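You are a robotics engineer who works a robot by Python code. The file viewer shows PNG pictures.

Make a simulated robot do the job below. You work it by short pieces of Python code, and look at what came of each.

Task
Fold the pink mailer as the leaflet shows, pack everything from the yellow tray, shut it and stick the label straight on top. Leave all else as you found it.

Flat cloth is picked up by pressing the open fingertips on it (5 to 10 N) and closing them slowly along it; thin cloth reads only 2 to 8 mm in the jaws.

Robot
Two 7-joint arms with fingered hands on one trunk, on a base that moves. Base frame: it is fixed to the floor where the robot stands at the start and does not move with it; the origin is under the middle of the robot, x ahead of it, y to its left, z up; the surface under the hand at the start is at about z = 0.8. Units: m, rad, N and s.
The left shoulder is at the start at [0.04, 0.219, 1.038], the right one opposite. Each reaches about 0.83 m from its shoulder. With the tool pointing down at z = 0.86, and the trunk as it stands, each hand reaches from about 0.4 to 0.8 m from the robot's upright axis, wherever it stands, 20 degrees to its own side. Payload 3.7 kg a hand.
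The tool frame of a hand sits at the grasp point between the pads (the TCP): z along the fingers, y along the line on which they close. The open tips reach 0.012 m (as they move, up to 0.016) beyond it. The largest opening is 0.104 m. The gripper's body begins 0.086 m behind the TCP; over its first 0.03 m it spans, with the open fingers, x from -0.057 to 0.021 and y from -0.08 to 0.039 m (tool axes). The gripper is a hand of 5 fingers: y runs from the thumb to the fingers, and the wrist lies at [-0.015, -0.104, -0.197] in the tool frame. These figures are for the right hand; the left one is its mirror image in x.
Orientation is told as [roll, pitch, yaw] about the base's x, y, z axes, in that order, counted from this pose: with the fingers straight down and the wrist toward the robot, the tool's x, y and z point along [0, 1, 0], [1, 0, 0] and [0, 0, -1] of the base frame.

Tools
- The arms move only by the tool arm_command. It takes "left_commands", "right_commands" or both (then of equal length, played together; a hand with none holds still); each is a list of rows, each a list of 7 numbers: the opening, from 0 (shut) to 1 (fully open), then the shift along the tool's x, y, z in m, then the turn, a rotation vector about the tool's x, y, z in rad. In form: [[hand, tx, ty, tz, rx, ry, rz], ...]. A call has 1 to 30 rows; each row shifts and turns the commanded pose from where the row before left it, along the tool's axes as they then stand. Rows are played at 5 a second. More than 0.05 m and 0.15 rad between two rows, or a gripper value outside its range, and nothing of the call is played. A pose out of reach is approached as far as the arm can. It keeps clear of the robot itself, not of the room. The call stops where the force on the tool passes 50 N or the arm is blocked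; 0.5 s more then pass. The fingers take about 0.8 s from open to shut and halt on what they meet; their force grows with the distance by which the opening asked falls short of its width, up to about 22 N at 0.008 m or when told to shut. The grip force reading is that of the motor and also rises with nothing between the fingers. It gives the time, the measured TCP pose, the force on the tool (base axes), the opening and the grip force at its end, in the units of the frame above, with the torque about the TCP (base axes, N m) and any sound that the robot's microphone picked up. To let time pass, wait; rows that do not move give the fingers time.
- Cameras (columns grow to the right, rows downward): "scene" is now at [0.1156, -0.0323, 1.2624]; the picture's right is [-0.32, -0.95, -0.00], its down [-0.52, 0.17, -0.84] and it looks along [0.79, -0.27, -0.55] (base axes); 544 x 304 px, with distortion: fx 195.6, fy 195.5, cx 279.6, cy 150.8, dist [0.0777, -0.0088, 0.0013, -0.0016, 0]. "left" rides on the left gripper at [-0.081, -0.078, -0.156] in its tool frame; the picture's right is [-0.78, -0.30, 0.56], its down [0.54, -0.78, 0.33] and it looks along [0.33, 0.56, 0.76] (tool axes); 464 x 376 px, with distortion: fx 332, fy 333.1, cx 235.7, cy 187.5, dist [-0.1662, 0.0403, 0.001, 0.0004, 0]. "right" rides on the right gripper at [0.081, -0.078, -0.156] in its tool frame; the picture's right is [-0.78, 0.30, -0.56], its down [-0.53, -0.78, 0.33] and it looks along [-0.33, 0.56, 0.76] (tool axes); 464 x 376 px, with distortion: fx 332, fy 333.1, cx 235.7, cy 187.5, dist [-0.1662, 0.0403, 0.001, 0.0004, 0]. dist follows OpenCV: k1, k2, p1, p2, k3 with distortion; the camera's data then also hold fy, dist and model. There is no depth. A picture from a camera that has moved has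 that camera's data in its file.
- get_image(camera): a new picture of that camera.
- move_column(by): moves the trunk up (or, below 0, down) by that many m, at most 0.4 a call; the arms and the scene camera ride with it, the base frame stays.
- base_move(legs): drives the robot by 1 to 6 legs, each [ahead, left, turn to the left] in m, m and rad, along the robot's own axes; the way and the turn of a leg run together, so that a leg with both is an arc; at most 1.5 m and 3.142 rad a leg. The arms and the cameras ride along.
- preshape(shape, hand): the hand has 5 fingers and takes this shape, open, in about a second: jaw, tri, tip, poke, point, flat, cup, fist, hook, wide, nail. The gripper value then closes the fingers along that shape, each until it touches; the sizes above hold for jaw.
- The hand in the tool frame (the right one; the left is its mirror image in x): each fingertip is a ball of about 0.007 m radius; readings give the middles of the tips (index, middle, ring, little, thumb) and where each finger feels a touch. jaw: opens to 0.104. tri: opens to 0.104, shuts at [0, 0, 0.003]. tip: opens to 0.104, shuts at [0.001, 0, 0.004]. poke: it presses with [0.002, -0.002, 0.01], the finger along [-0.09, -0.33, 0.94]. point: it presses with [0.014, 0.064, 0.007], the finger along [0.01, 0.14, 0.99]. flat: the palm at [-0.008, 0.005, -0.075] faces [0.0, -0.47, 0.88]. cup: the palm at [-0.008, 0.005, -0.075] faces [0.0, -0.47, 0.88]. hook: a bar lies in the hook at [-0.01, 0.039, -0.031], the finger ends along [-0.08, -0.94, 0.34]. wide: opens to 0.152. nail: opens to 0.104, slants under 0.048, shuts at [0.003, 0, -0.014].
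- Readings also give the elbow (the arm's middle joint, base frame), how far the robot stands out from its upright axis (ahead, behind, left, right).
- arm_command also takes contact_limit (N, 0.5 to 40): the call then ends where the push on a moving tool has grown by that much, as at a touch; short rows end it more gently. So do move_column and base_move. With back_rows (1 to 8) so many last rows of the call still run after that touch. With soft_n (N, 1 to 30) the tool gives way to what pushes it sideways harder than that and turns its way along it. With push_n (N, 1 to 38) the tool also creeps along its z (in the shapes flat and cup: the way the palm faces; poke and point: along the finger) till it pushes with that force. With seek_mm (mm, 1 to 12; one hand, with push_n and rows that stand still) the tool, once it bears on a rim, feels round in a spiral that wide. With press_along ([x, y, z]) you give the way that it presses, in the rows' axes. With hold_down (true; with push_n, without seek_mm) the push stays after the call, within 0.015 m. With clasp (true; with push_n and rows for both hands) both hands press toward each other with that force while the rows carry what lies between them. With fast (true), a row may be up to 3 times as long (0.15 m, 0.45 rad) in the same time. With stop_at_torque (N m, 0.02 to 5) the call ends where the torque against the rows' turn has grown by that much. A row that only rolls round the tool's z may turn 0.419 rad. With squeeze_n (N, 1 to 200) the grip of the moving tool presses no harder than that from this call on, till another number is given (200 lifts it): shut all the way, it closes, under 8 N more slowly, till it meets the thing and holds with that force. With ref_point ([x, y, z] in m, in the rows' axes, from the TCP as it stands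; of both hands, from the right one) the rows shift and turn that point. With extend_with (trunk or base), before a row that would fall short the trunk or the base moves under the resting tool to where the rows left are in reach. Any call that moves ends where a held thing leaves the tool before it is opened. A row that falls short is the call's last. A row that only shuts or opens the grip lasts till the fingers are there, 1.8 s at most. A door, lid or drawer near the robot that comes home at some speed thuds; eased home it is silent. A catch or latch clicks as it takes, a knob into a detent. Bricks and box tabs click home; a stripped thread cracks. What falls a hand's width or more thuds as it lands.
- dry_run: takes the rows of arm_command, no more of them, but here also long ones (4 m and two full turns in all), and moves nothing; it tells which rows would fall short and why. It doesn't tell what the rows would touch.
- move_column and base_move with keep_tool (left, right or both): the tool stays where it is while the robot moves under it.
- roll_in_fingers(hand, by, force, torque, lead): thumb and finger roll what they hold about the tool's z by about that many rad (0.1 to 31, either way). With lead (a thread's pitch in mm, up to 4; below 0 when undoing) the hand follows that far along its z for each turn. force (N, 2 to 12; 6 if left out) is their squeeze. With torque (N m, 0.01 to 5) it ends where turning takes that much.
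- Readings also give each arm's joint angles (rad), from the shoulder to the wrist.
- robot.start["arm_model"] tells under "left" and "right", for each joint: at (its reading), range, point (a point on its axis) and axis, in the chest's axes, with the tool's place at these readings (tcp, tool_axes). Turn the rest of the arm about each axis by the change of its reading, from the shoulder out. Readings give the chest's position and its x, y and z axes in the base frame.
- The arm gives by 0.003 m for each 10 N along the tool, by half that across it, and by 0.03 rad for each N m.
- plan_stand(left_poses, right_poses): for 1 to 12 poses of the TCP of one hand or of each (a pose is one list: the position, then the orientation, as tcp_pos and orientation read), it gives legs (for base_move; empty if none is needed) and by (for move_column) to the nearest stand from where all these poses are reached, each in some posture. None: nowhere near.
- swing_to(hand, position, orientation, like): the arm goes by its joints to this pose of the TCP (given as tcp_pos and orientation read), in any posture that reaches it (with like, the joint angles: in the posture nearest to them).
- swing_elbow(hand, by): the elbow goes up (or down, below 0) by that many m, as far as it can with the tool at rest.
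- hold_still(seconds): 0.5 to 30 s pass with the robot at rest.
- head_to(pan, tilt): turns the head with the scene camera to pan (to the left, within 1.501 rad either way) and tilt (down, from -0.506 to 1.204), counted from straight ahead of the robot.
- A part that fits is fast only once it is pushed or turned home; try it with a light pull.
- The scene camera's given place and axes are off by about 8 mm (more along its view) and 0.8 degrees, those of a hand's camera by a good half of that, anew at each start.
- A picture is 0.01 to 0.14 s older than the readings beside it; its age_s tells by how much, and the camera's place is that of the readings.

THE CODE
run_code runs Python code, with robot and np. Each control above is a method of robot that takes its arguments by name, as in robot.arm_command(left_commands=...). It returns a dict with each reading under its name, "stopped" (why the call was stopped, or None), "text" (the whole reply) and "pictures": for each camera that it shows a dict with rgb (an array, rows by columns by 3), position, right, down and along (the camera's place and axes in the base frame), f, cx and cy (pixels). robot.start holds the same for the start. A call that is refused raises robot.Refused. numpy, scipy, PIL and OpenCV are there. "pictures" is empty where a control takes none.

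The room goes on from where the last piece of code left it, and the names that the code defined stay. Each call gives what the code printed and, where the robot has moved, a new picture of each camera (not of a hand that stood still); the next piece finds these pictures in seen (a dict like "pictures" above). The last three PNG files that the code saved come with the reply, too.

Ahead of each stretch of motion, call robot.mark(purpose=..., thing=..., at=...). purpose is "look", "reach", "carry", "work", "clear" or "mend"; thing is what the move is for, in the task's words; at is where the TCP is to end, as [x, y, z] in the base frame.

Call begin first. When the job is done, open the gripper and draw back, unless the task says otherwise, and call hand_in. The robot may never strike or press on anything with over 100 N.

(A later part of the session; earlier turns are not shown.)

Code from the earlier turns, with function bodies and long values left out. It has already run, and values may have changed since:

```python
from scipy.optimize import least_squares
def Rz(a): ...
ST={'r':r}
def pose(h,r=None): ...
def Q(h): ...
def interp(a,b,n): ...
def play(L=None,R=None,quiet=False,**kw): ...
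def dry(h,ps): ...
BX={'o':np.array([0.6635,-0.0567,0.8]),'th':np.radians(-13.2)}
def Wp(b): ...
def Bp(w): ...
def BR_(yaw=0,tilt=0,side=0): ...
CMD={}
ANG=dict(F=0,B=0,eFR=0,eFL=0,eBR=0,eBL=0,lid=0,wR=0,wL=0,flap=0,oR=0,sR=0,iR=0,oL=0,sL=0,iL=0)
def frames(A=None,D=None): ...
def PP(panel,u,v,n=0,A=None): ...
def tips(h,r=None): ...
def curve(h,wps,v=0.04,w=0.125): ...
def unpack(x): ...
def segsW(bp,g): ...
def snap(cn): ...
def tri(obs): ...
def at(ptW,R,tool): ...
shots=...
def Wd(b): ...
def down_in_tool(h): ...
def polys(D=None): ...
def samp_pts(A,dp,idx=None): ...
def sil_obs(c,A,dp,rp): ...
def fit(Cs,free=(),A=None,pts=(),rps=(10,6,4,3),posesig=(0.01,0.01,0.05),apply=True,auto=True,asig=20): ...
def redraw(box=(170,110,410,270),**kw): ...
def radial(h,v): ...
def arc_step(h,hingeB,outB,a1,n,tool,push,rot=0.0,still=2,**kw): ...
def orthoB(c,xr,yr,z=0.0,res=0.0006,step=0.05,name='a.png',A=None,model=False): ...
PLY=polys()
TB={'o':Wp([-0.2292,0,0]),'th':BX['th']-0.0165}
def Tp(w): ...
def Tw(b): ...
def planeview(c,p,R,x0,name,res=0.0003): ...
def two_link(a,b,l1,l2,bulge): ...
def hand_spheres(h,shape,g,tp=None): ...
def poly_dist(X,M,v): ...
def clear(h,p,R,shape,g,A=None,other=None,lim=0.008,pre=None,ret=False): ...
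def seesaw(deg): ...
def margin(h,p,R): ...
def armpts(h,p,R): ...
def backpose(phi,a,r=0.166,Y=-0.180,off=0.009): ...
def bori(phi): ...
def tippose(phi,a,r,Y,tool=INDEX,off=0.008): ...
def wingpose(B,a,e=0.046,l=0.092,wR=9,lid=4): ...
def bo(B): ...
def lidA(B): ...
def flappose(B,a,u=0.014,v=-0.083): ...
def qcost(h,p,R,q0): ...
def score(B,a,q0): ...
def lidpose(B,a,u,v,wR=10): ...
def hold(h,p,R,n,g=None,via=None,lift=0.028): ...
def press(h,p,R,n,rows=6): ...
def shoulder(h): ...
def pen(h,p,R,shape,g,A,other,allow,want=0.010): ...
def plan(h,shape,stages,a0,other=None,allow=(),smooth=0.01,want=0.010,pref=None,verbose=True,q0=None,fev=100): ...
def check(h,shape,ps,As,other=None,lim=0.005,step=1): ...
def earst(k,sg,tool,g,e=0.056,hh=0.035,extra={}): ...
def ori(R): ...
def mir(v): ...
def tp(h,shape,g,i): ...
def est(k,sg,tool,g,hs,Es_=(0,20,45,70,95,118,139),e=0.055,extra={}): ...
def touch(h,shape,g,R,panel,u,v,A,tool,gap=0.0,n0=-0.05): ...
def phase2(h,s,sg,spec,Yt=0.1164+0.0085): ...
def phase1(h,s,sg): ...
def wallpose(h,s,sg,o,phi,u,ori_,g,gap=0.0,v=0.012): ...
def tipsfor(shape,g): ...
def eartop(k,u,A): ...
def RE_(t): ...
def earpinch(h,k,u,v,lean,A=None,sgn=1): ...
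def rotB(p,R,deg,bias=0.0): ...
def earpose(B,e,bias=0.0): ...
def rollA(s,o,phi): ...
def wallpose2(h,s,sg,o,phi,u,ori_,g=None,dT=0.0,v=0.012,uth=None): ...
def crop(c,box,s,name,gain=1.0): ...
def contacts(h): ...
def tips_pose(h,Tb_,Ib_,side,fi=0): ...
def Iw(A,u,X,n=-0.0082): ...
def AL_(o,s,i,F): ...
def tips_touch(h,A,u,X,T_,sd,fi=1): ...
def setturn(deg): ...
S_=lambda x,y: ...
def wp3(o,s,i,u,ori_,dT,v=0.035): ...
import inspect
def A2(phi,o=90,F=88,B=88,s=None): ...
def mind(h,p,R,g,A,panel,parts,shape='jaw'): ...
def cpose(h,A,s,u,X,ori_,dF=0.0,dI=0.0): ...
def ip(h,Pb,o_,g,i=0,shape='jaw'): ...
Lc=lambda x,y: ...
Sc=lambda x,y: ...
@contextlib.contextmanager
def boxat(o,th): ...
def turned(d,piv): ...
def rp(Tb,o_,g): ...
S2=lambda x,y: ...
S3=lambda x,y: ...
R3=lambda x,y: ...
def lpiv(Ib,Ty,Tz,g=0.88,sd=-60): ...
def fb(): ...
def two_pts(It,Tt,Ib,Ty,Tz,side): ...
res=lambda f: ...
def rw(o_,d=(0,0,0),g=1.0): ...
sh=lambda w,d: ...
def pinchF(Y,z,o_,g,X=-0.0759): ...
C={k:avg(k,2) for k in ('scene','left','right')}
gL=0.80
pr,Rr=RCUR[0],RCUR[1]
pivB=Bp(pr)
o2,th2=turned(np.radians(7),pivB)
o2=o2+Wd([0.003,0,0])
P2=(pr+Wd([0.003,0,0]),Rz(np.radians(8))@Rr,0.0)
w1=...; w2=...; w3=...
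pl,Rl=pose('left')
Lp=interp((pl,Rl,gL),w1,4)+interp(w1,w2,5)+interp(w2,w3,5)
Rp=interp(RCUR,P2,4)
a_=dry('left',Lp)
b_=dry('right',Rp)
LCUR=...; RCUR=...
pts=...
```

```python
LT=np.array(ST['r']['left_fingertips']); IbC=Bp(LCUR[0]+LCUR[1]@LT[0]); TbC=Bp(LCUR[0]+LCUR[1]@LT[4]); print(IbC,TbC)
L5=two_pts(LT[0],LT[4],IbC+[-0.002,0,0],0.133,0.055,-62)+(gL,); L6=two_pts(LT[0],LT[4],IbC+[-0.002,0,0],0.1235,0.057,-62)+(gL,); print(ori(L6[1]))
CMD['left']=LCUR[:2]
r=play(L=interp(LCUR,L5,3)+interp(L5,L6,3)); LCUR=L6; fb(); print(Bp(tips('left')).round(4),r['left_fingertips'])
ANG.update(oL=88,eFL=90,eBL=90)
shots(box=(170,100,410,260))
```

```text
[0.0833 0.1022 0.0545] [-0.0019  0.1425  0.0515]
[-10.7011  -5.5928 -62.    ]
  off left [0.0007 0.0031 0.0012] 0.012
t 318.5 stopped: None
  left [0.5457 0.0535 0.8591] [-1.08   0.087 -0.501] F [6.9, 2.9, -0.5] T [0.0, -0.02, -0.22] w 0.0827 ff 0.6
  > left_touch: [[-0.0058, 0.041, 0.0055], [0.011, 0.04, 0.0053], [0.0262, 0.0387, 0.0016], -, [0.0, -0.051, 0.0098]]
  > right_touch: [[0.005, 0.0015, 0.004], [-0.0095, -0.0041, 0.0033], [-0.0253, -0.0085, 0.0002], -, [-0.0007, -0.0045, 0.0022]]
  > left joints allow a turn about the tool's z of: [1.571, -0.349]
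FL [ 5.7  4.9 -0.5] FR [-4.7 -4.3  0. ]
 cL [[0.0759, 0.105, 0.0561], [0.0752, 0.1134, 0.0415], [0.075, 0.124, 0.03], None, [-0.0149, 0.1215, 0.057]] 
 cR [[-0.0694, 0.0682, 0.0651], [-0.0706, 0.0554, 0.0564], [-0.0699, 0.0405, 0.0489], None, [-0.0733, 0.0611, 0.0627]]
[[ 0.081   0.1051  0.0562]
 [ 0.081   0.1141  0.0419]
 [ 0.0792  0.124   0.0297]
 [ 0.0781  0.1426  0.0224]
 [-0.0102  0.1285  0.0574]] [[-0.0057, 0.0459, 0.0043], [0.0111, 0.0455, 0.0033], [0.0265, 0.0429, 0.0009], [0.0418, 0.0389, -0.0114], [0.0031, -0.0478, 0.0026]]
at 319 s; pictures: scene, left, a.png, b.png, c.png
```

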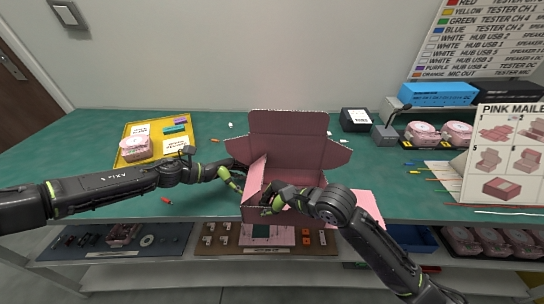

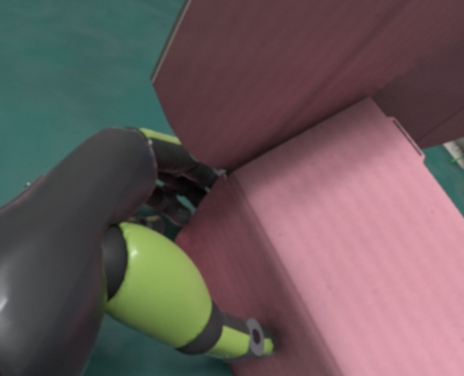

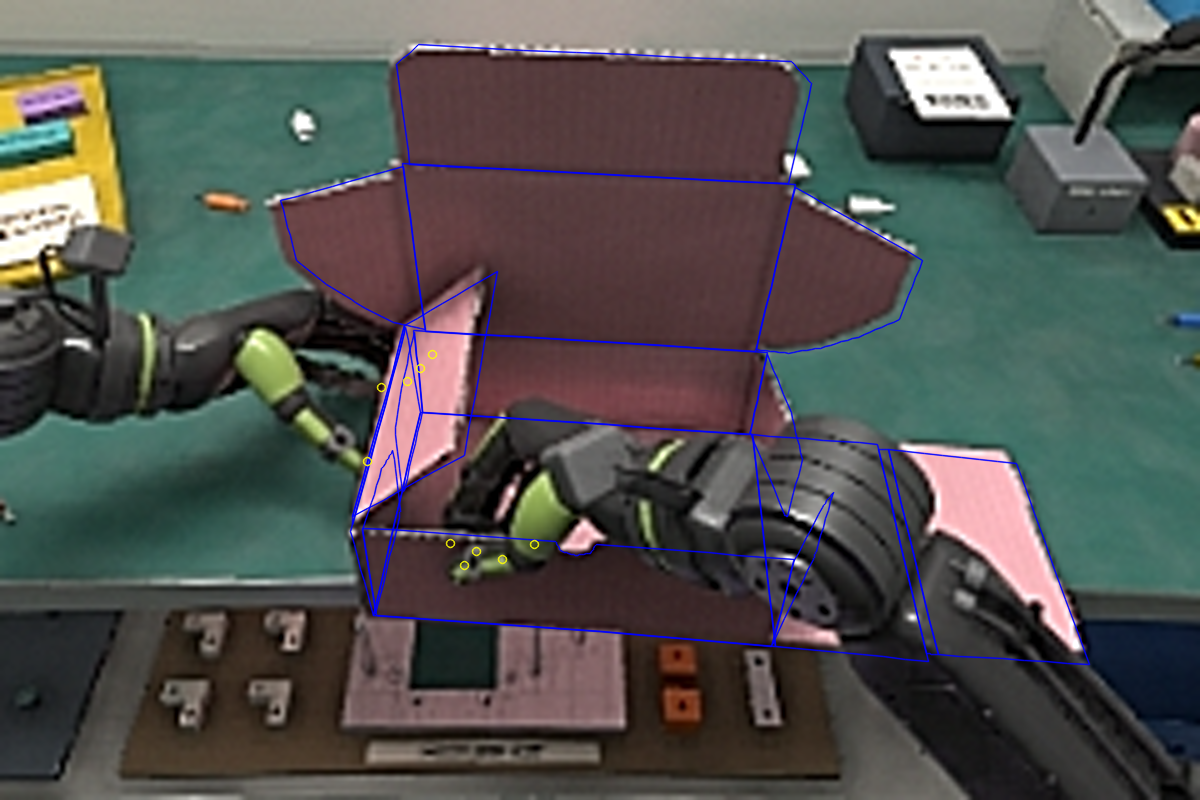

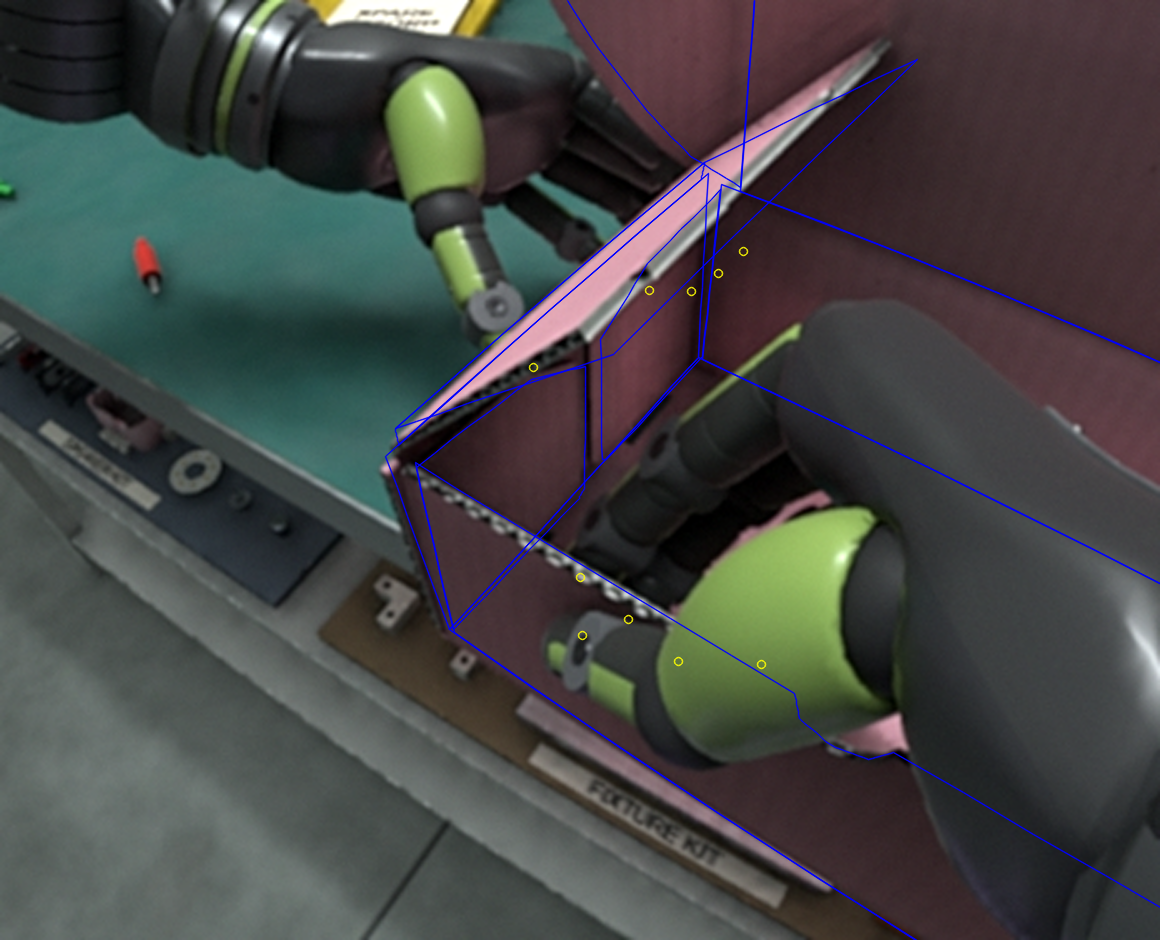

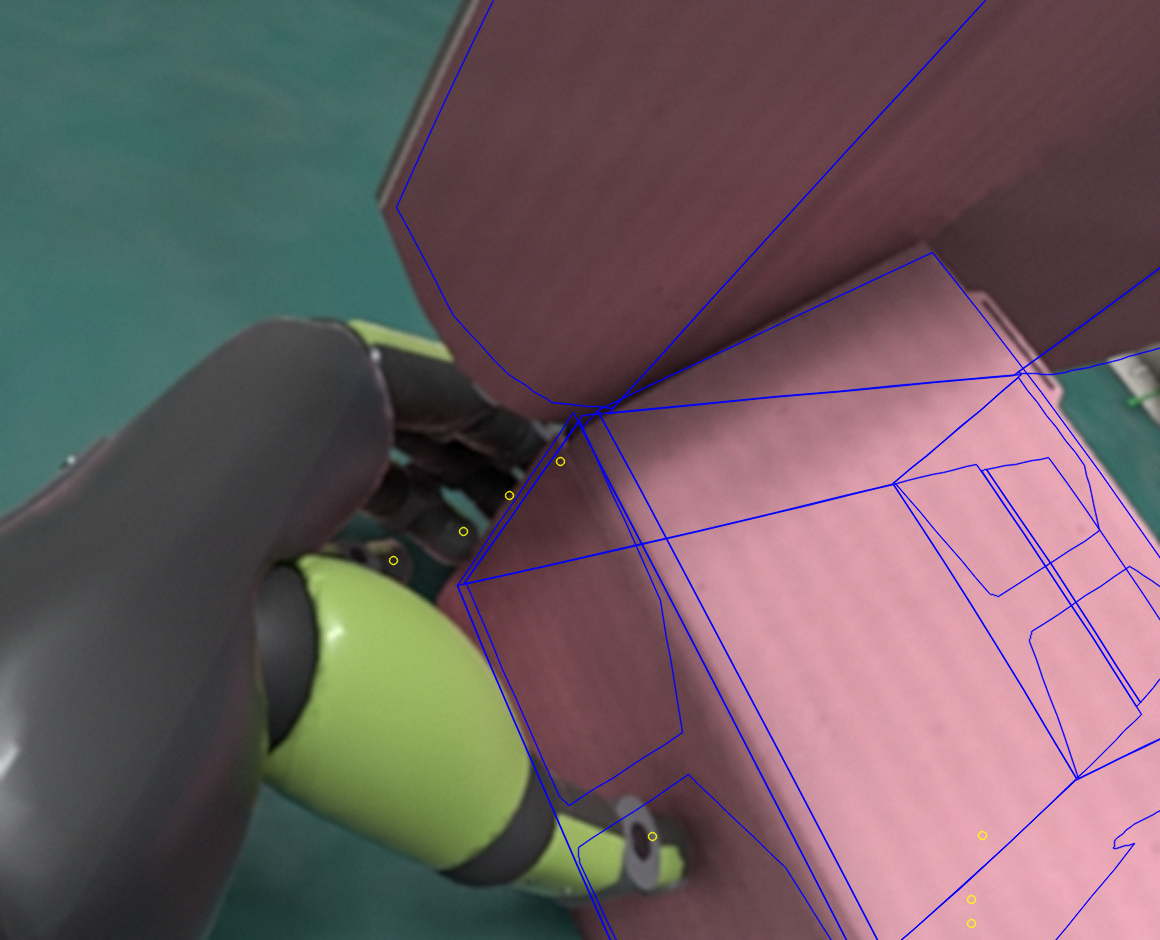

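```python
pts=[(C['scene'],'lid',(0.142,0.107),S2(397,164)),(C['scene'],'lid',(0.142,-0.107),S2(781,181)),(C['scene'],'B',(0.0813,-0.1145),S2(760,350)),(C['scene'],'F',(0.0813,-0.1145),S2(363,533)),(C['scene'],'F',(0,0.1145),S2(772,640)),(C['scene'],'iR',(0.082,-0.0685),S2(1080,655)),(C['scene'],'iR',(0.082,0.0685),S2(1006,455)),(C['scene'],'iL',(0.082,-0.0685),S2(483,268)),
(C['right'],'iL',(0.082,0.0685),Lc(586,336)),(C['right'],'iL',(0.082,-0.0685),Lc(886,45)),(C['right'],'F',(0.0813,-0.1145),Lc(412,472)),(C['right'],'B',(0,0.1145),Lc(697,358)),(C['right'],'oL',(0.0834,0.0759),Lc(388,469)),
(C['left'],'iL',(0.082,-0.0685),Lc(925,243)),(C['left'],'oL',(0.0834,-0.0759),Lc(565,440)),(C['left'],'oL',(0,-0.0759),Lc(440,600))]
fit(list(C.values()),['oL','iL','F','B','lid'],pts=pts,auto=False,posesig=(0.02,0.02,0.1))
print(np.degrees(BX['th']-TB['th']),Tp(BX['o'])); print(Bp(tips('left')).round(4)); print(Bp(tips('right')).round(4)); print(ori(RCUR[1]),Bp(RCUR[0]),Bp(pose('right')[0]),Bp(PP('iL',0.082,0)))
T0=Bp(RCUR[0]+RCUR[1]@tp('right','jaw',0,4)); print(T0)
Tn=T0+[0.0015,0.029,0.002]
HS=[rp(Tn,(5,4,42),0.0),rp(Tn,(-10,12,45),0.3),rp(Tn,(-30,28,50),0.65),rp(Tn,(-41,44,52),0.95),rp(Tn,(-35,53,52),1.0)]
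ps=interp(RCUR,HS[0],3)
for a_,b_ in zip(HS[:-1],HS[1:]): ps+=interp(a_,b_,3)
for k,q in enumerate(ps): print(k,Bp(q[0]+q[1]@tp('right','jaw',q[2],0)).round(3),clear('right',q[0],q[1],'jaw',q[2],lim=0.005))
CMD['right']=RCUR[:2]; dry('right',ps);
```

```text
n [] rms 2.80 shift(box axes) [-0.0006  0.0006] turn 1.54 {'oL': (np.float64(87.1), np.float64(0.4)), 'iL': (np.float64(40.1), np.float64(0.7)), 'F': (np.float64(93.7), np.float64(0.5)), 'B': (np.float64(91.0), np.float64(1.0)), 'lid': (np.float64(2.2), np.float64(1.6))}
-2.7818486542765792 [ 0.0426 -0.0297  0.    ]
[[ 0.0843  0.1023  0.0562]
 [ 0.0846  0.1112  0.0419]
 [ 0.0831  0.1212  0.0297]
 [ 0.0824  0.1398  0.0224]
 [-0.0062  0.1281  0.0574]]
[[-0.0641  0.0697  0.0657]
 [-0.0633  0.0562  0.0575]
 [-0.0625  0.0418  0.0491]
 [-0.0521  0.0243  0.0494]
 [-0.0755  0.0613  0.0633]]
[17.2068  3.     38.    ] [-0.0654  0.0642  0.065 ] [-0.0666  0.0629  0.0651] [-0.      0.0618  0.1496]
[-0.0734  0.0633  0.0626]
0 [-0.06   0.081  0.067] thumb3/F- -7, thumb2/F- -6, index3/F+ 4
1 [-0.059  0.09   0.068] thumb3/F- -8, thumb2/F- -5
2 [-0.058  0.099  0.069] thumb3/F- -8, thumb2/F- -5
3 [-0.047  0.097  0.071] thumb3/F- -8, thumb2/F- -3
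4 [-0.037  0.093  0.074] thumb3/F- -8, thumb2/F- -2
5 [-0.027  0.089  0.078] thumb3/F- -8, thumb2/F- -1
6 [-0.02   0.081  0.086] thumb3/F- -7, thumb2/F- 2
7 [-0.013  0.071  0.096] thumb3/F- -7, thumb2/F- 4
8 [-0.008  0.061  0.107] thumb3/F- -8, thumb2/F- 5
9 [-0.007  0.055  0.12 ] thumb3/F- -7
10 [-0.008  0.049  0.133] thumb3/F- -7
11 [-0.009  0.044  0.147] thumb3/F- -8
12 [-0.011  0.048  0.152] thumb3/F- -8
13 [-0.012  0.052  0.157] thumb3/F- -8, index3/iL+ 4
14 [-0.013  0.057  0.162] thumb3/F- -8
right every row is in reach
right fingertips at the last pose, as now bent (base frame): [[0.455, 0.033, 0.921], [0.452, 0.02, 0.911], [0.446, 0.008, 0.901], [0.436, -0.009, 0.902], [0.449, 0.035, 0.908]]
at 319 s; pictures: scene
```

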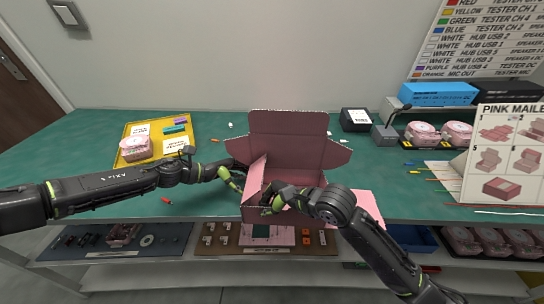

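```python
Tn=T0+[0.0003,0.028,0.001]
H0=rp(Tn,(10,4,41),0.0)
CMD['right']=RCUR[:2]
r=play(R=[RCUR]+interp(RCUR,H0,4),squeeze_n=4); RCUR=H0; fb(); print(Bp(tips('left')).round(4)); print(Bp(tips('right')).round(4))
shots(box=(170,100,410,260))
```

```text
t 320.0 stopped: None
  right [0.4348 0.0565 0.8698] [ 0.716 -0.066 -0.111] F [-5.6, -2.1, 0.1] T [0.02, 0.05, 0.06] w 0.0014 ff 4.5
  > left_touch: [[-0.006, 0.0408, 0.005], -, [0.026, 0.0384, 0.0034], -, [-0.0002, -0.0509, 0.0097]]
  > right_touch: [[0.0067, -0.0021, 0.0037], -, -, -, [-0.0043, -0.0061, 0.0034]]
  > right joints allow a turn about the tool's z of: [0.873, -0.873]
FL [4.5 4.9 0. ] FR [-4.8 -3.6  0.1]
 cL [[0.0774, 0.1019, 0.0572], None, [0.0764, 0.119, 0.03], None, [-0.0126, 0.1208, 0.058]] 
 cR [[-0.0699, 0.0975, 0.0693], None, None, None, [-0.072, 0.0885, 0.0621]]
[[ 0.0826  0.1015  0.0568]
 [ 0.0829  0.1105  0.0425]
 [ 0.0813  0.1204  0.0303]
 [ 0.0826  0.139   0.0228]
 [-0.0078  0.1282  0.0569]]
[[-0.0633  0.0973  0.0694]
 [-0.0625  0.0844  0.0579]
 [-0.0628  0.0706  0.0508]
 [-0.0566  0.0513  0.0502]
 [-0.079   0.0884  0.0626]]
at 320 s; pictures: scene, right, a.png, b.png, c.png
```

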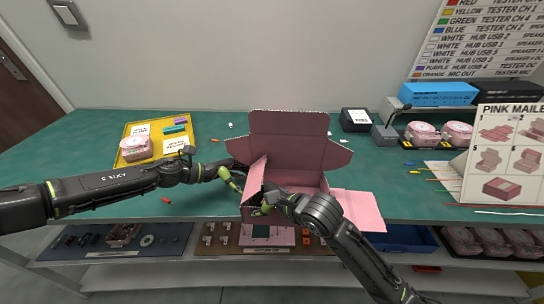

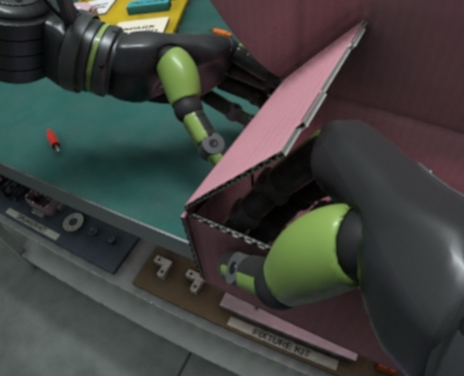

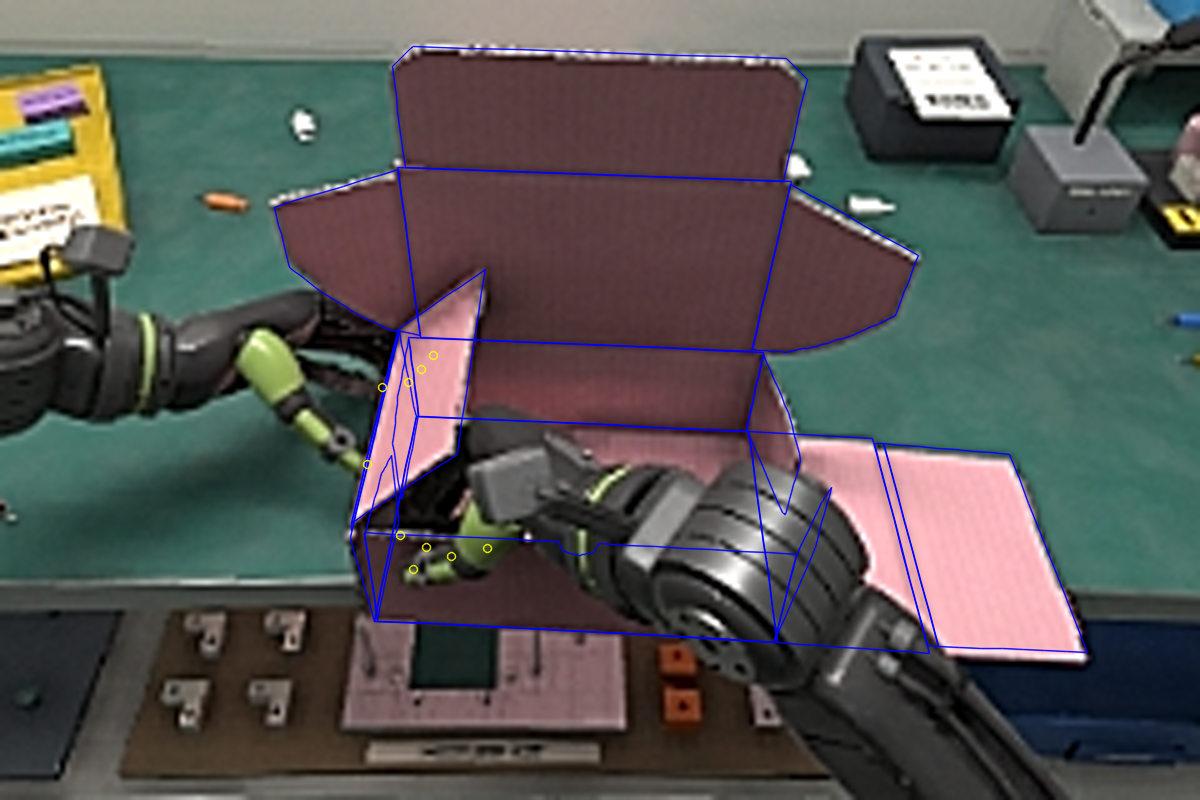

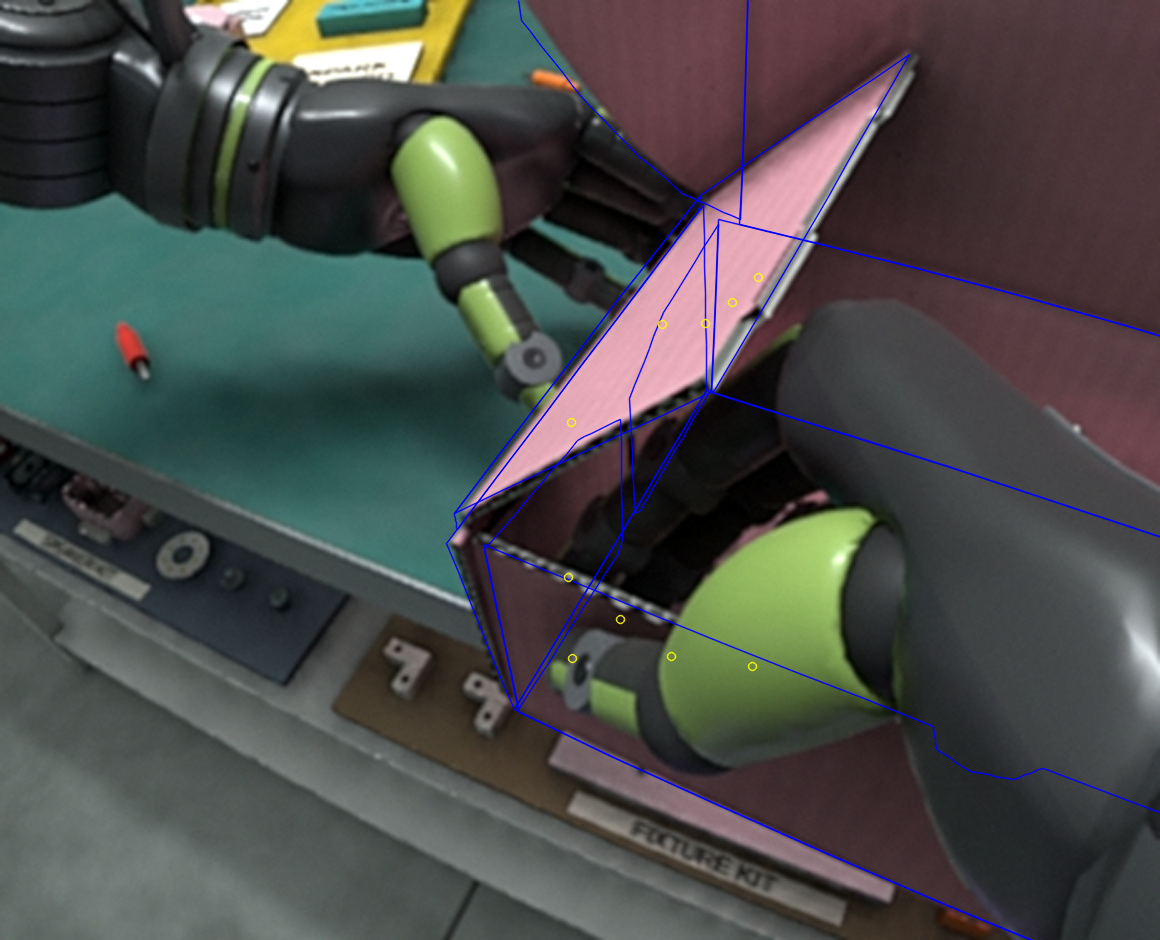

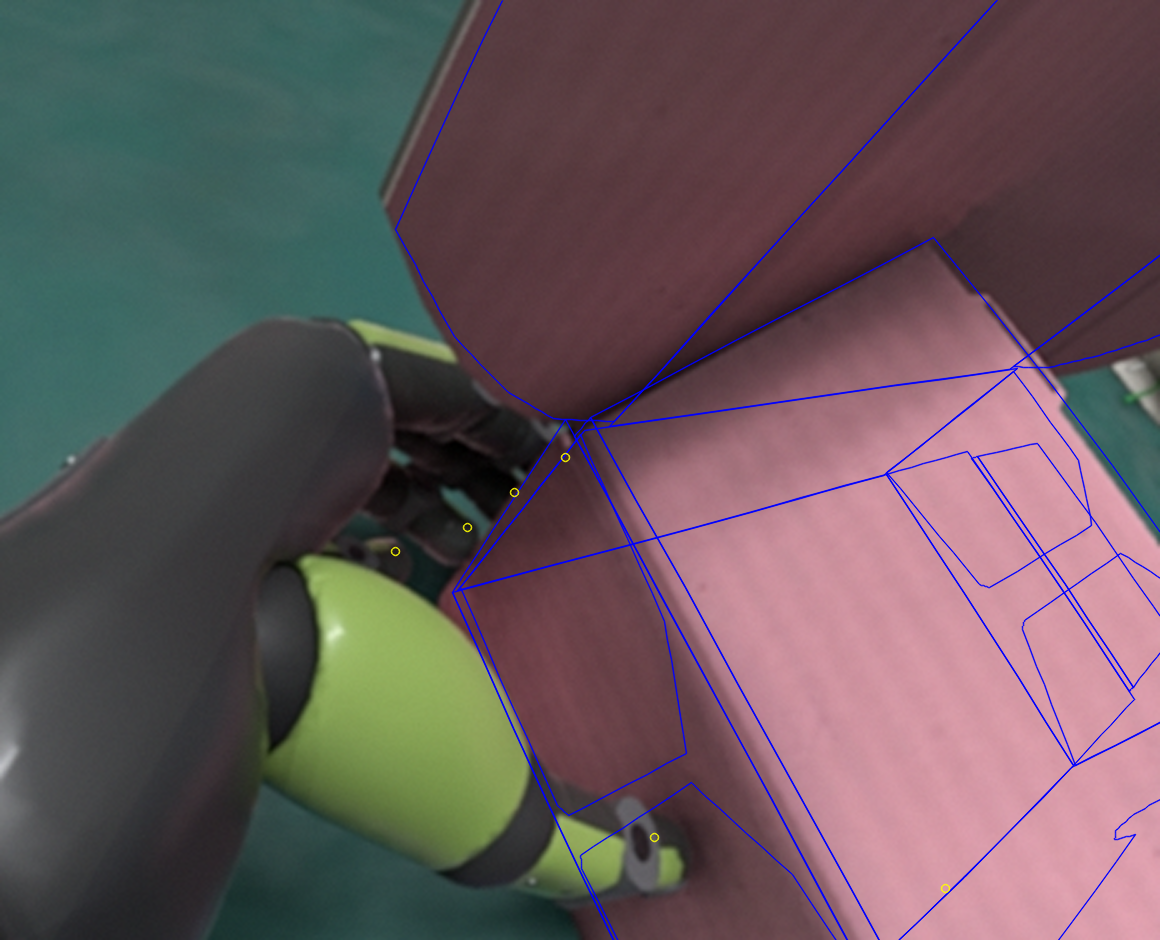

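```python
HS=[rp(Tn+[-0.0005,0,0],(-6,12,45),0.25),rp(Tn+[-0.001,0,0],(-26,27,49),0.58),rp(Tn+[-0.0015,0,0.001],(-40,43,52),0.92),rp(Tn+[-0.002,0,0.002],(-35,54,52),1.0)]
ps=interp(RCUR,HS[0],5)+interp(HS[0],HS[1],6)+interp(HS[1],HS[2],6)+interp(HS[2],HS[3],2)
print([clear('right',q[0],q[1],'jaw',q[2],lim=0.004).replace('thumb3/F-','t3').replace('thumb2/F-','t2') for q in ps])
CMD['right']=RCUR[:2]
robot.mark(purpose='reach',thing='left inner wall of the pink mailer',at=HS[-1][0].tolist())
r=play(R=ps,squeeze_n=200); RCUR=HS[-1]; fb(); print(Bp(tips('left')).round(4)); print(Bp(tips('right')).round(4))
shots(box=(170,100,410,260))
```

```text
['t3 -7, t2 -4', 't3 -7, t2 -3', 't3 -7, t2 -2', 't3 -7, t2 -1', 't3 -7, t2 -0', 't3 -6, t2 2', 't3 -5, t2 3', 't3 -5', 't3 -5', 't3 -5', 't3 -6', 't3 -5', 't3 -5', 't3 -4', 't3 -4', 't3 -5', 't3 -6', 't3 -5', 't3 -5']
t 324.4 stopped: None
  right [0.4449 0.0337 0.9185] [ 0.901 -0.938 -0.893] F [-2.3, -0.1, -0.6] T [0.02, 0.13, 0.03] w 0.0937 ff 0.0
  > left_touch: [[-0.0074, 0.0412, 0.0048], -, -, -, [-0.0024, -0.0475, 0.0099]]
  > right_touch: [-, -, -, -, [-0.0002, -0.055, 0.0063]]
  > right joints allow a turn about the tool's z of: [0.524, -3.491]
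FL [2.3 0.1 0.1] FR [-2.2 -0.7 -0.6]
 cL [[0.0773, 0.1, 0.0576], None, None, None, [-0.01, 0.1172, 0.059]] 
 cR [None, None, None, None, [-0.0716, 0.0921, 0.0698]]
[[ 0.0836  0.0999  0.0566]
 [ 0.0836  0.1078  0.0421]
 [ 0.0794  0.1203  0.0298]
 [ 0.0823  0.1382  0.0228]
 [-0.0102  0.1238  0.0599]]
[[-0.0208  0.0582  0.1656]
 [-0.0161  0.0436  0.1577]
 [-0.0174  0.0269  0.1507]
 [-0.0325  0.0102  0.1478]
 [-0.0768  0.0917  0.0693]]
at 325 s; pictures: scene, right, a.png, b.png, c.png
```

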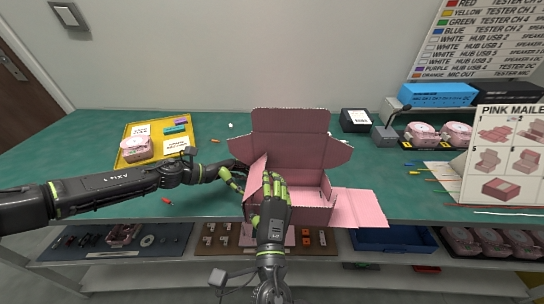

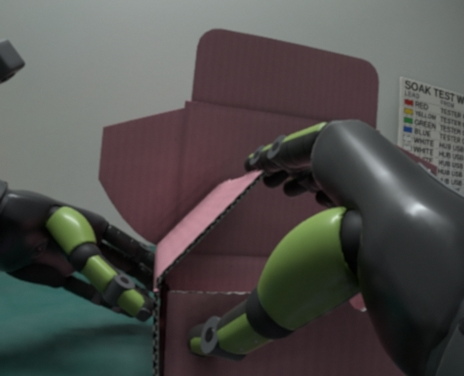

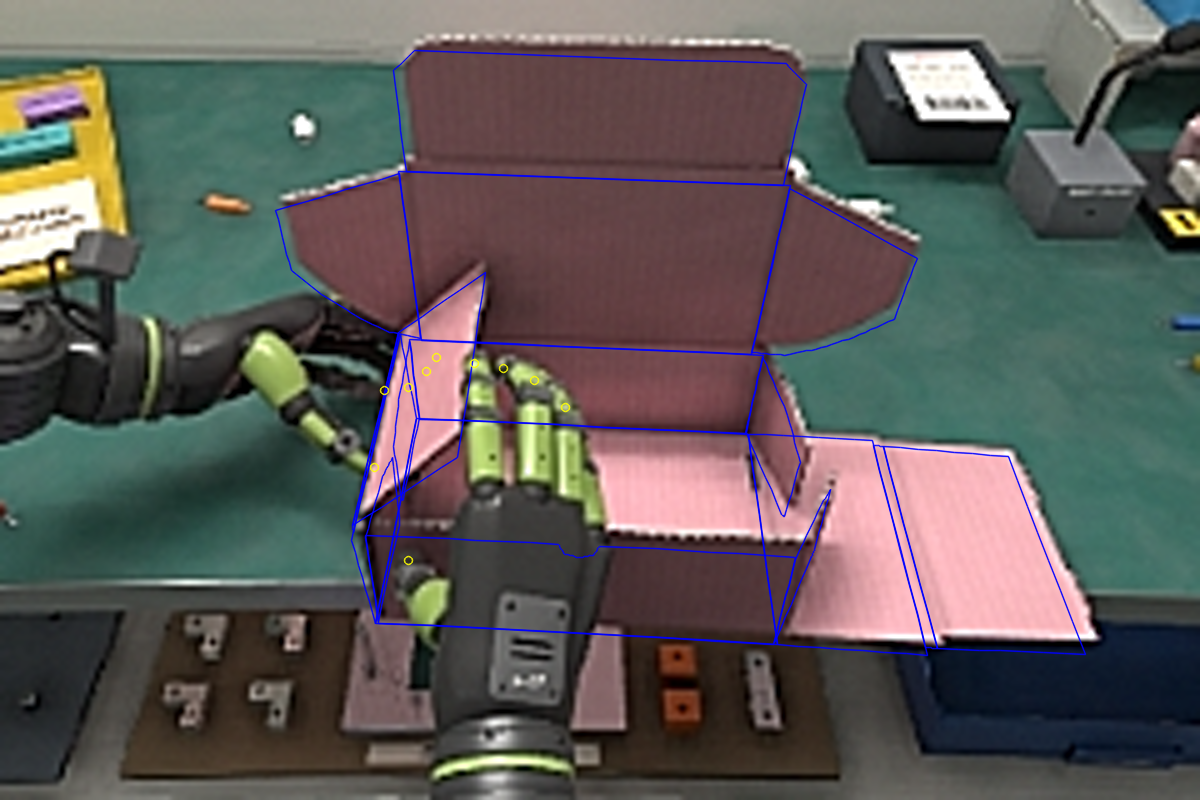

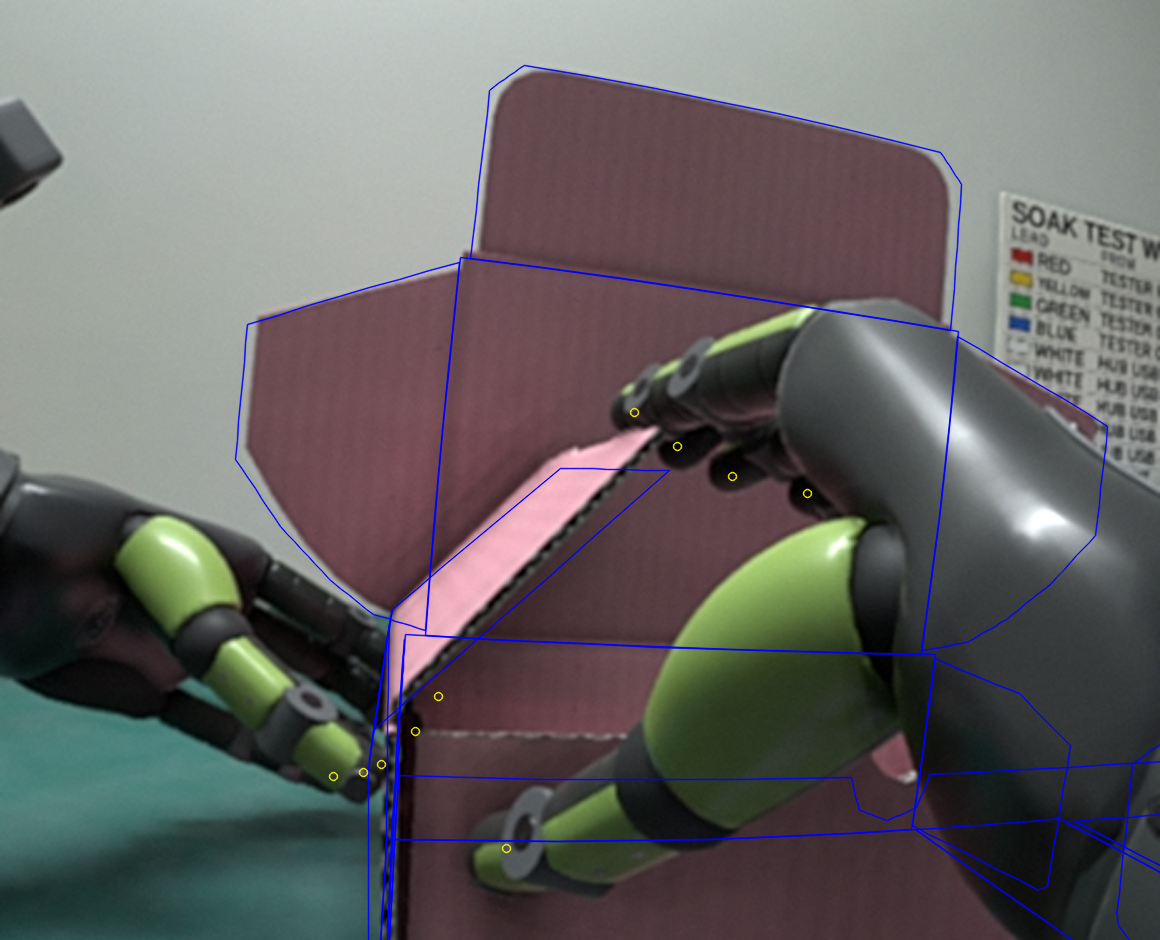

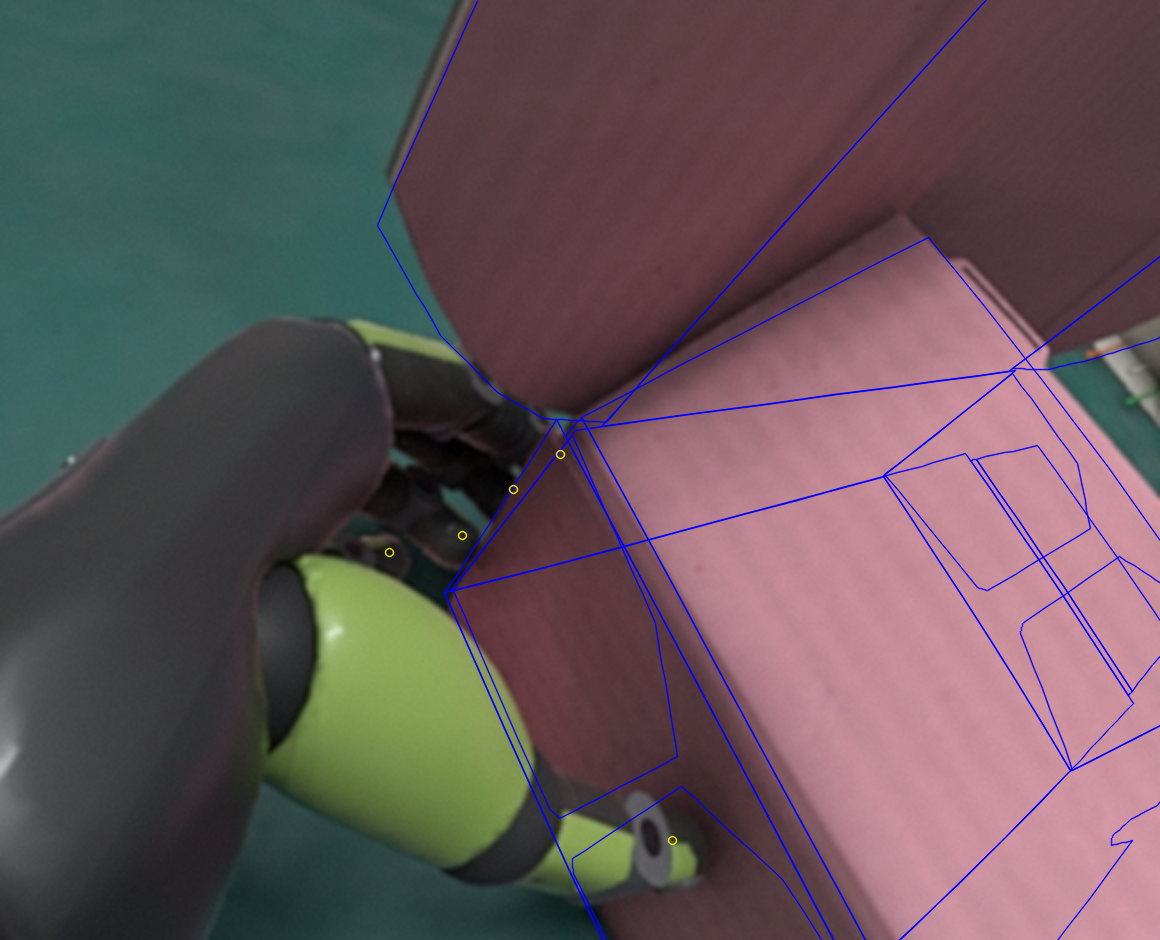

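```python
pts=[(C['scene'],'lid',(0.142,0.107),S2(406,159)),(C['scene'],'lid',(0.142,-0.107),S2(787,170)),(C['scene'],'B',(0.0813,-0.1145),S2(766,347)),(C['scene'],'B',(0,-0.1145),S2(755,433)),(C['scene'],'iR',(0.082,0.0685),S2(1014,452)),
(C['right'],'lid',(0.142,0.107),Lc(463,252)),(C['left'],'oL',(0.0834,-0.0759),Lc(556,425)),(C['left'],'iL',(0.082,-0.0685),Lc(900,217))]
sv=(BX['o'].copy(),BX['th'],dict(ANG))
fit(list(C.values()),['iL','lid'],pts=pts,auto=False,posesig=(0.004,0.01,0.02))
print(np.degrees(BX['th']-TB['th']),Tp(BX['o'])); print(Bp(tips('left')).round(4)); print(Bp(tips('right')).round(4))
# triangulate the inner wall's front free corner and the front wall's top-left corner
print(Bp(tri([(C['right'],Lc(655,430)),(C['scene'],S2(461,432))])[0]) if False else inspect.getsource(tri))
```

```text
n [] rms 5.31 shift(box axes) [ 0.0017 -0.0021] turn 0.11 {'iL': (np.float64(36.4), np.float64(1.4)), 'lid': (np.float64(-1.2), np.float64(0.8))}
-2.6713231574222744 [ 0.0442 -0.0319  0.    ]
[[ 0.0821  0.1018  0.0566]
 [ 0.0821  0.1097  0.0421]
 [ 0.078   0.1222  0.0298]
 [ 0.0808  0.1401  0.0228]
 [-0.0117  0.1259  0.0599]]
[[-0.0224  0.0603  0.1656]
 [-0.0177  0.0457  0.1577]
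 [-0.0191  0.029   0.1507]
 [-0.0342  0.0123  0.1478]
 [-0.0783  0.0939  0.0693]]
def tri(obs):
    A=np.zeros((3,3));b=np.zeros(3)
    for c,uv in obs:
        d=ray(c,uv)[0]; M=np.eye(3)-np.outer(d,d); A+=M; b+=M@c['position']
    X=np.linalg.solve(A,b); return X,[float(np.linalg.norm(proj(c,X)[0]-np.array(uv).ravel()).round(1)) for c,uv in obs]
at 325 s; pictures: none, as the robot has not moved
```

```python
def rollpose(Iy,Iz,Ty,Tz,sd,pen,g=1.0):
    It,Tt=tp('right','jaw',g,0),tp('right','jaw',g,4); L=np.linalg.norm(It-Tt); Tx=-0.078
    for it in range(4):
        Tb=np.array([Tx,Ty,Tz]); Ib=np.array([Tx+np.sqrt(L**2-(Iy-Ty)**2-(Iz-Tz)**2),Iy,Iz]); d=Ib-Tb
        s=least_squares(lambda a:BR_(a[0],a[1],sd)@(It-Tt)-(Wp(Ib)-Wp(Tb)),[np.degrees(np.arctan2(d[1],d[0])),np.degrees(np.arcsin(d[2]/L))]); R=BR_(*s.x,sd); p=at(Wp(Tb),R,Tt)
        Tx+=mind('right',p,R,g,{},'F',('thumb3','thumb2'))-pen
    return (p,R,g)
pen0=mind('right',RCUR[0],RCUR[1],1.0,{},'F',('thumb3','thumb2')); print(pen0,Bp(RCUR[0]+RCUR[1]@tp('right','jaw',1,4)),Bp(RCUR[0]+RCUR[1]@tp('right','jaw',1,0)))
RQ=[(0.074,0.163,0.094,0.063,36,45),(0.079,0.138,0.094,0.063,26,50),(0.072,0.117,0.093,0.063,18,70),(0.068,0.097,0.092,0.064,15,92),(0.070,0.075,0.091,0.065,15,119),(0.076,0.059,0.090,0.066,17,140),(0.087,0.048,0.09,0.066,21,160),(0.101,0.044,0.09,0.066,25,177)]
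RW=[]
for Iy,Iz,Ty,Tz,sd,phi in RQ:
    w=rollpose(Iy,Iz,Ty,Tz,sd,pen0-0.001); RW.append(w); A=A2(phi,F=93.7,B=91,s=8 if phi<80 else None)
    print(phi,ori(w[1]).round(0),'th',Bp(w[0]+w[1]@tp('right','jaw',1,4)).round(3),'idx',Bp(w[0]+w[1]@tp('right','jaw',1,0)).round(3),margin('right',w[0],w[1]),clear('right',w[0],w[1],'jaw',1.0,A=A,lim=0.005,other=(*pose('left'),'jaw',0.78)))
CMD['right']=RCUR[:2]; dry('right',curve('right',RW,v=0.01));
```

```text
-0.003842371378679016 [-0.0766  0.0935  0.0656] [-0.0196  0.0589  0.1643]
45 [-23.  56.  36.] th [-0.076  0.094  0.063] idx [-0.014  0.074  0.163] 0.40 thumb3/F- -4, middle3/iL- -1, middle2/iL- 2
50 [-13.  38.  26.] th [-0.076  0.094  0.063] idx [0.016 0.079 0.138] 0.31 middle3/iL- -8, middle2/iL- -8, middle3/iL+ -7, thumb3/F- -4, middle1/iL- -2, ring2/iL+ 3, index3/iL- 4, ring3/iL+ 5
70 [-15.  27.  18.] th [-0.076  0.093  0.063] idx [0.028 0.072 0.117] 0.20 ring3/iL+ -7, middle3/iL- -7, ring2/iL- -6, middle3/iL+ -6, ring3/iL- -5, thumb3/F- -4, middle2/iL- 0, index3/iL- 1, thumb2/F- 4
92 [-15.  16.  15.] th [-0.076  0.092  0.064] idx [0.036 0.068 0.097] 0.33 middle3/iL- -6, ring3/iL- -5, thumb3/F- -4, index3/iL- -1, thumb2/iL+ -0, thumb2/F- 0, thumb2/iL- 1, thumb3/iL+ 4
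119 [-13.   5.  15.] th [-0.076  0.091  0.065] idx [0.041 0.07  0.075] 0.51 thumb3/F- -4, thumb2/F- -3, thumb3/iL+ -2, thumb3/iL- -1, index3/iL- -1, thumb2/iL- 1, middle3/iL- 2
140 [-10.  -4.  17.] th [-0.127  0.09   0.066] idx [-0.009  0.076  0.059] 0.44 index3/iL- 0
160 [-4. -9. 21.] th [-0.129  0.09   0.066] idx [-0.011  0.087  0.048] 0.46 index3/iL- 1
177 [  3. -11.  25.] th [-0.13   0.09   0.066] idx [-0.013  0.101  0.044] 0.48 index3/iL- -1, index3/other thumb3 16
right every row is in reach
right fingertips at the last pose, as now bent (base frame): [[0.489, 0.048, 0.848], [0.484, 0.034, 0.839], [0.48, 0.017, 0.836], [0.474, -0.003, 0.846], [0.377, 0.07, 0.869]]
at 327 s; pictures: scene
```

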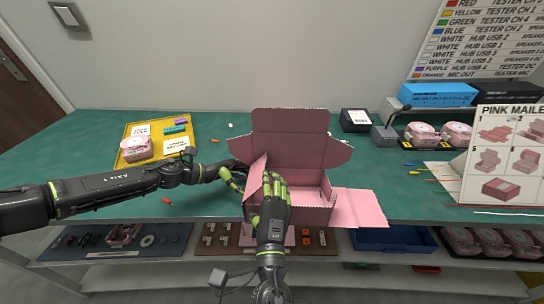

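```python
def udist(h,p,R,g,A,panel,parts,shape='jaw'):
    S,rr,nm=hand_spheres(h,shape,g); m=np.array([n.startswith(parts) for n in nm]); d,sd=poly_dist(Bp(p+S[m]@R.T),frames(A)[panel],PLY[panel]); return (d-rr[m]-0.0012).min()
def rollpose(Iy,Iz,Ty,Tz,sd,pen,g=1.0):
    It,Tt=tp('right','jaw',g,0),tp('right','jaw',g,4); L=np.linalg.norm(It-Tt); Tx=-0.095
    for it in range(12):
        Tb=np.array([Tx,Ty,Tz]); Ib=np.array([Tx+np.sqrt(L**2-(Iy-Ty)**2-(Iz-Tz)**2),Iy,Iz]); d=Ib-Tb
        s=least_squares(lambda a:BR_(a[0],a[1],sd)@(It-Tt)-(Wp(Ib)-Wp(Tb)),[np.degrees(np.arctan2(d[1],d[0])),np.degrees(np.arcsin(d[2]/L))]); R=BR_(*s.x,sd); p=at(Wp(Tb),R,Tt)
        Tx+=udist('right',p,R,g,{},'F',('thumb3','thumb2'))
    return (p+Wd([-pen,0,0]),R,g)
RQ=[(0.083,0.163,0.094,0.063,34,45),(0.086,0.140,0.094,0.063,24,55),(0.079,0.118,0.093,0.063,17,75),(0.072,0.097,0.092,0.064,14,98),(0.071,0.075,0.091,0.065,14,119),(0.076,0.059,0.090,0.066,17,140),(0.087,0.048,0.09,0.066,21,160),(0.101,0.044,0.09,0.066,25,177)]
RW=[]
for k,(Iy,Iz,Ty,Tz,sd,phi) in enumerate(RQ):
    w=rollpose(Iy,Iz,Ty,Tz,sd,pen0-0.001); RW.append(w); A=A2(phi,F=93.7,B=91,s=8 if phi<80 else None)
    print(phi,ori(w[1]).round(0),'th',Bp(w[0]+w[1]@tp('right','jaw',1,4)).round(3),'idx',Bp(w[0]+w[1]@tp('right','jaw',1,0)).round(3),'mid',Bp(w[0]+w[1]@tp('right','jaw',1,1)).round(3),margin('right',w[0],w[1]),clear('right',w[0],w[1],'jaw',1.0,A=A,lim=0.005,other=(*pose('left'),'jaw',0.78)))
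CMD['right']=RCUR[:2]; dry('right',curve('right',RW,v=0.01));
```

```text
45 [-15.  56.  34.] th [-0.076  0.094  0.063] idx [-0.012  0.083  0.163] mid [-0.007  0.068  0.157] 0.44 thumb3/F- -4, ring3/iL+ 1, middle2/iL- 3, middle3/iL- 4
55 [-9. 40. 24.] th [-0.076  0.094  0.063] idx [0.015 0.086 0.14 ] mid [0.017 0.07  0.134] 0.37 ring2/iL- -7, ring3/iL- -7, ring3/iL+ -7, thumb3/F- -4, middle3/iL- 1, ring1/iL- 3, middle2/iL- 4
75 [-11.  27.  17.] th [-0.076  0.093  0.063] idx [0.029 0.079 0.118] mid [0.029 0.063 0.113] 0.23 ring3/iL- -6, thumb3/F- -4, middle3/iL- -1, ring2/iL- 4, thumb2/F- 4
98 [-13.  16.  14.] th [-0.076  0.092  0.064] idx [0.037 0.072 0.097] mid [0.035 0.056 0.092] 0.35 thumb3/F- -4, thumb2/iL- -0, thumb2/F- 0, middle3/iL- 1, thumb2/iL+ 1, thumb3/iL+ 2, index3/iL- 3, ring3/iL- 4
119 [-13.   5.  14.] th [-0.076  0.091  0.065] idx [0.041 0.071 0.075] mid [0.038 0.055 0.07 ] 0.51 thumb3/F- -4, thumb2/F- -3, thumb3/iL+ -2, thumb3/iL- -2, index3/iL- -1, thumb2/iL- 0, middle3/iL- 2
140 [-10.  -4.  17.] th [-0.078  0.09   0.066] idx [0.04  0.076 0.059] mid [0.037 0.06  0.053] 0.59 thumb2/F- -4, thumb3/F- -3, thumb3/iL- -1, index3/iL- 0
160 [-4. -9. 21.] th [-0.08   0.09   0.066] idx [0.037 0.087 0.048] mid [0.035 0.072 0.041] 0.62 thumb2/F- -4, thumb3/F- -3, index3/iL- 1
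177 [  3. -11.  25.] th [-0.083  0.09   0.066] idx [0.034 0.101 0.044] mid [0.033 0.086 0.036] 0.64 thumb2/F- -3, thumb3/F- -2, index3/iL- -1
right every row is in reach
right fingertips at the last pose, as now bent (base frame): [[0.534, 0.035, 0.848], [0.53, 0.02, 0.839], [0.525, 0.004, 0.836], [0.519, -0.017, 0.847], [0.423, 0.056, 0.87]]
at 329 s; pictures: scene
```

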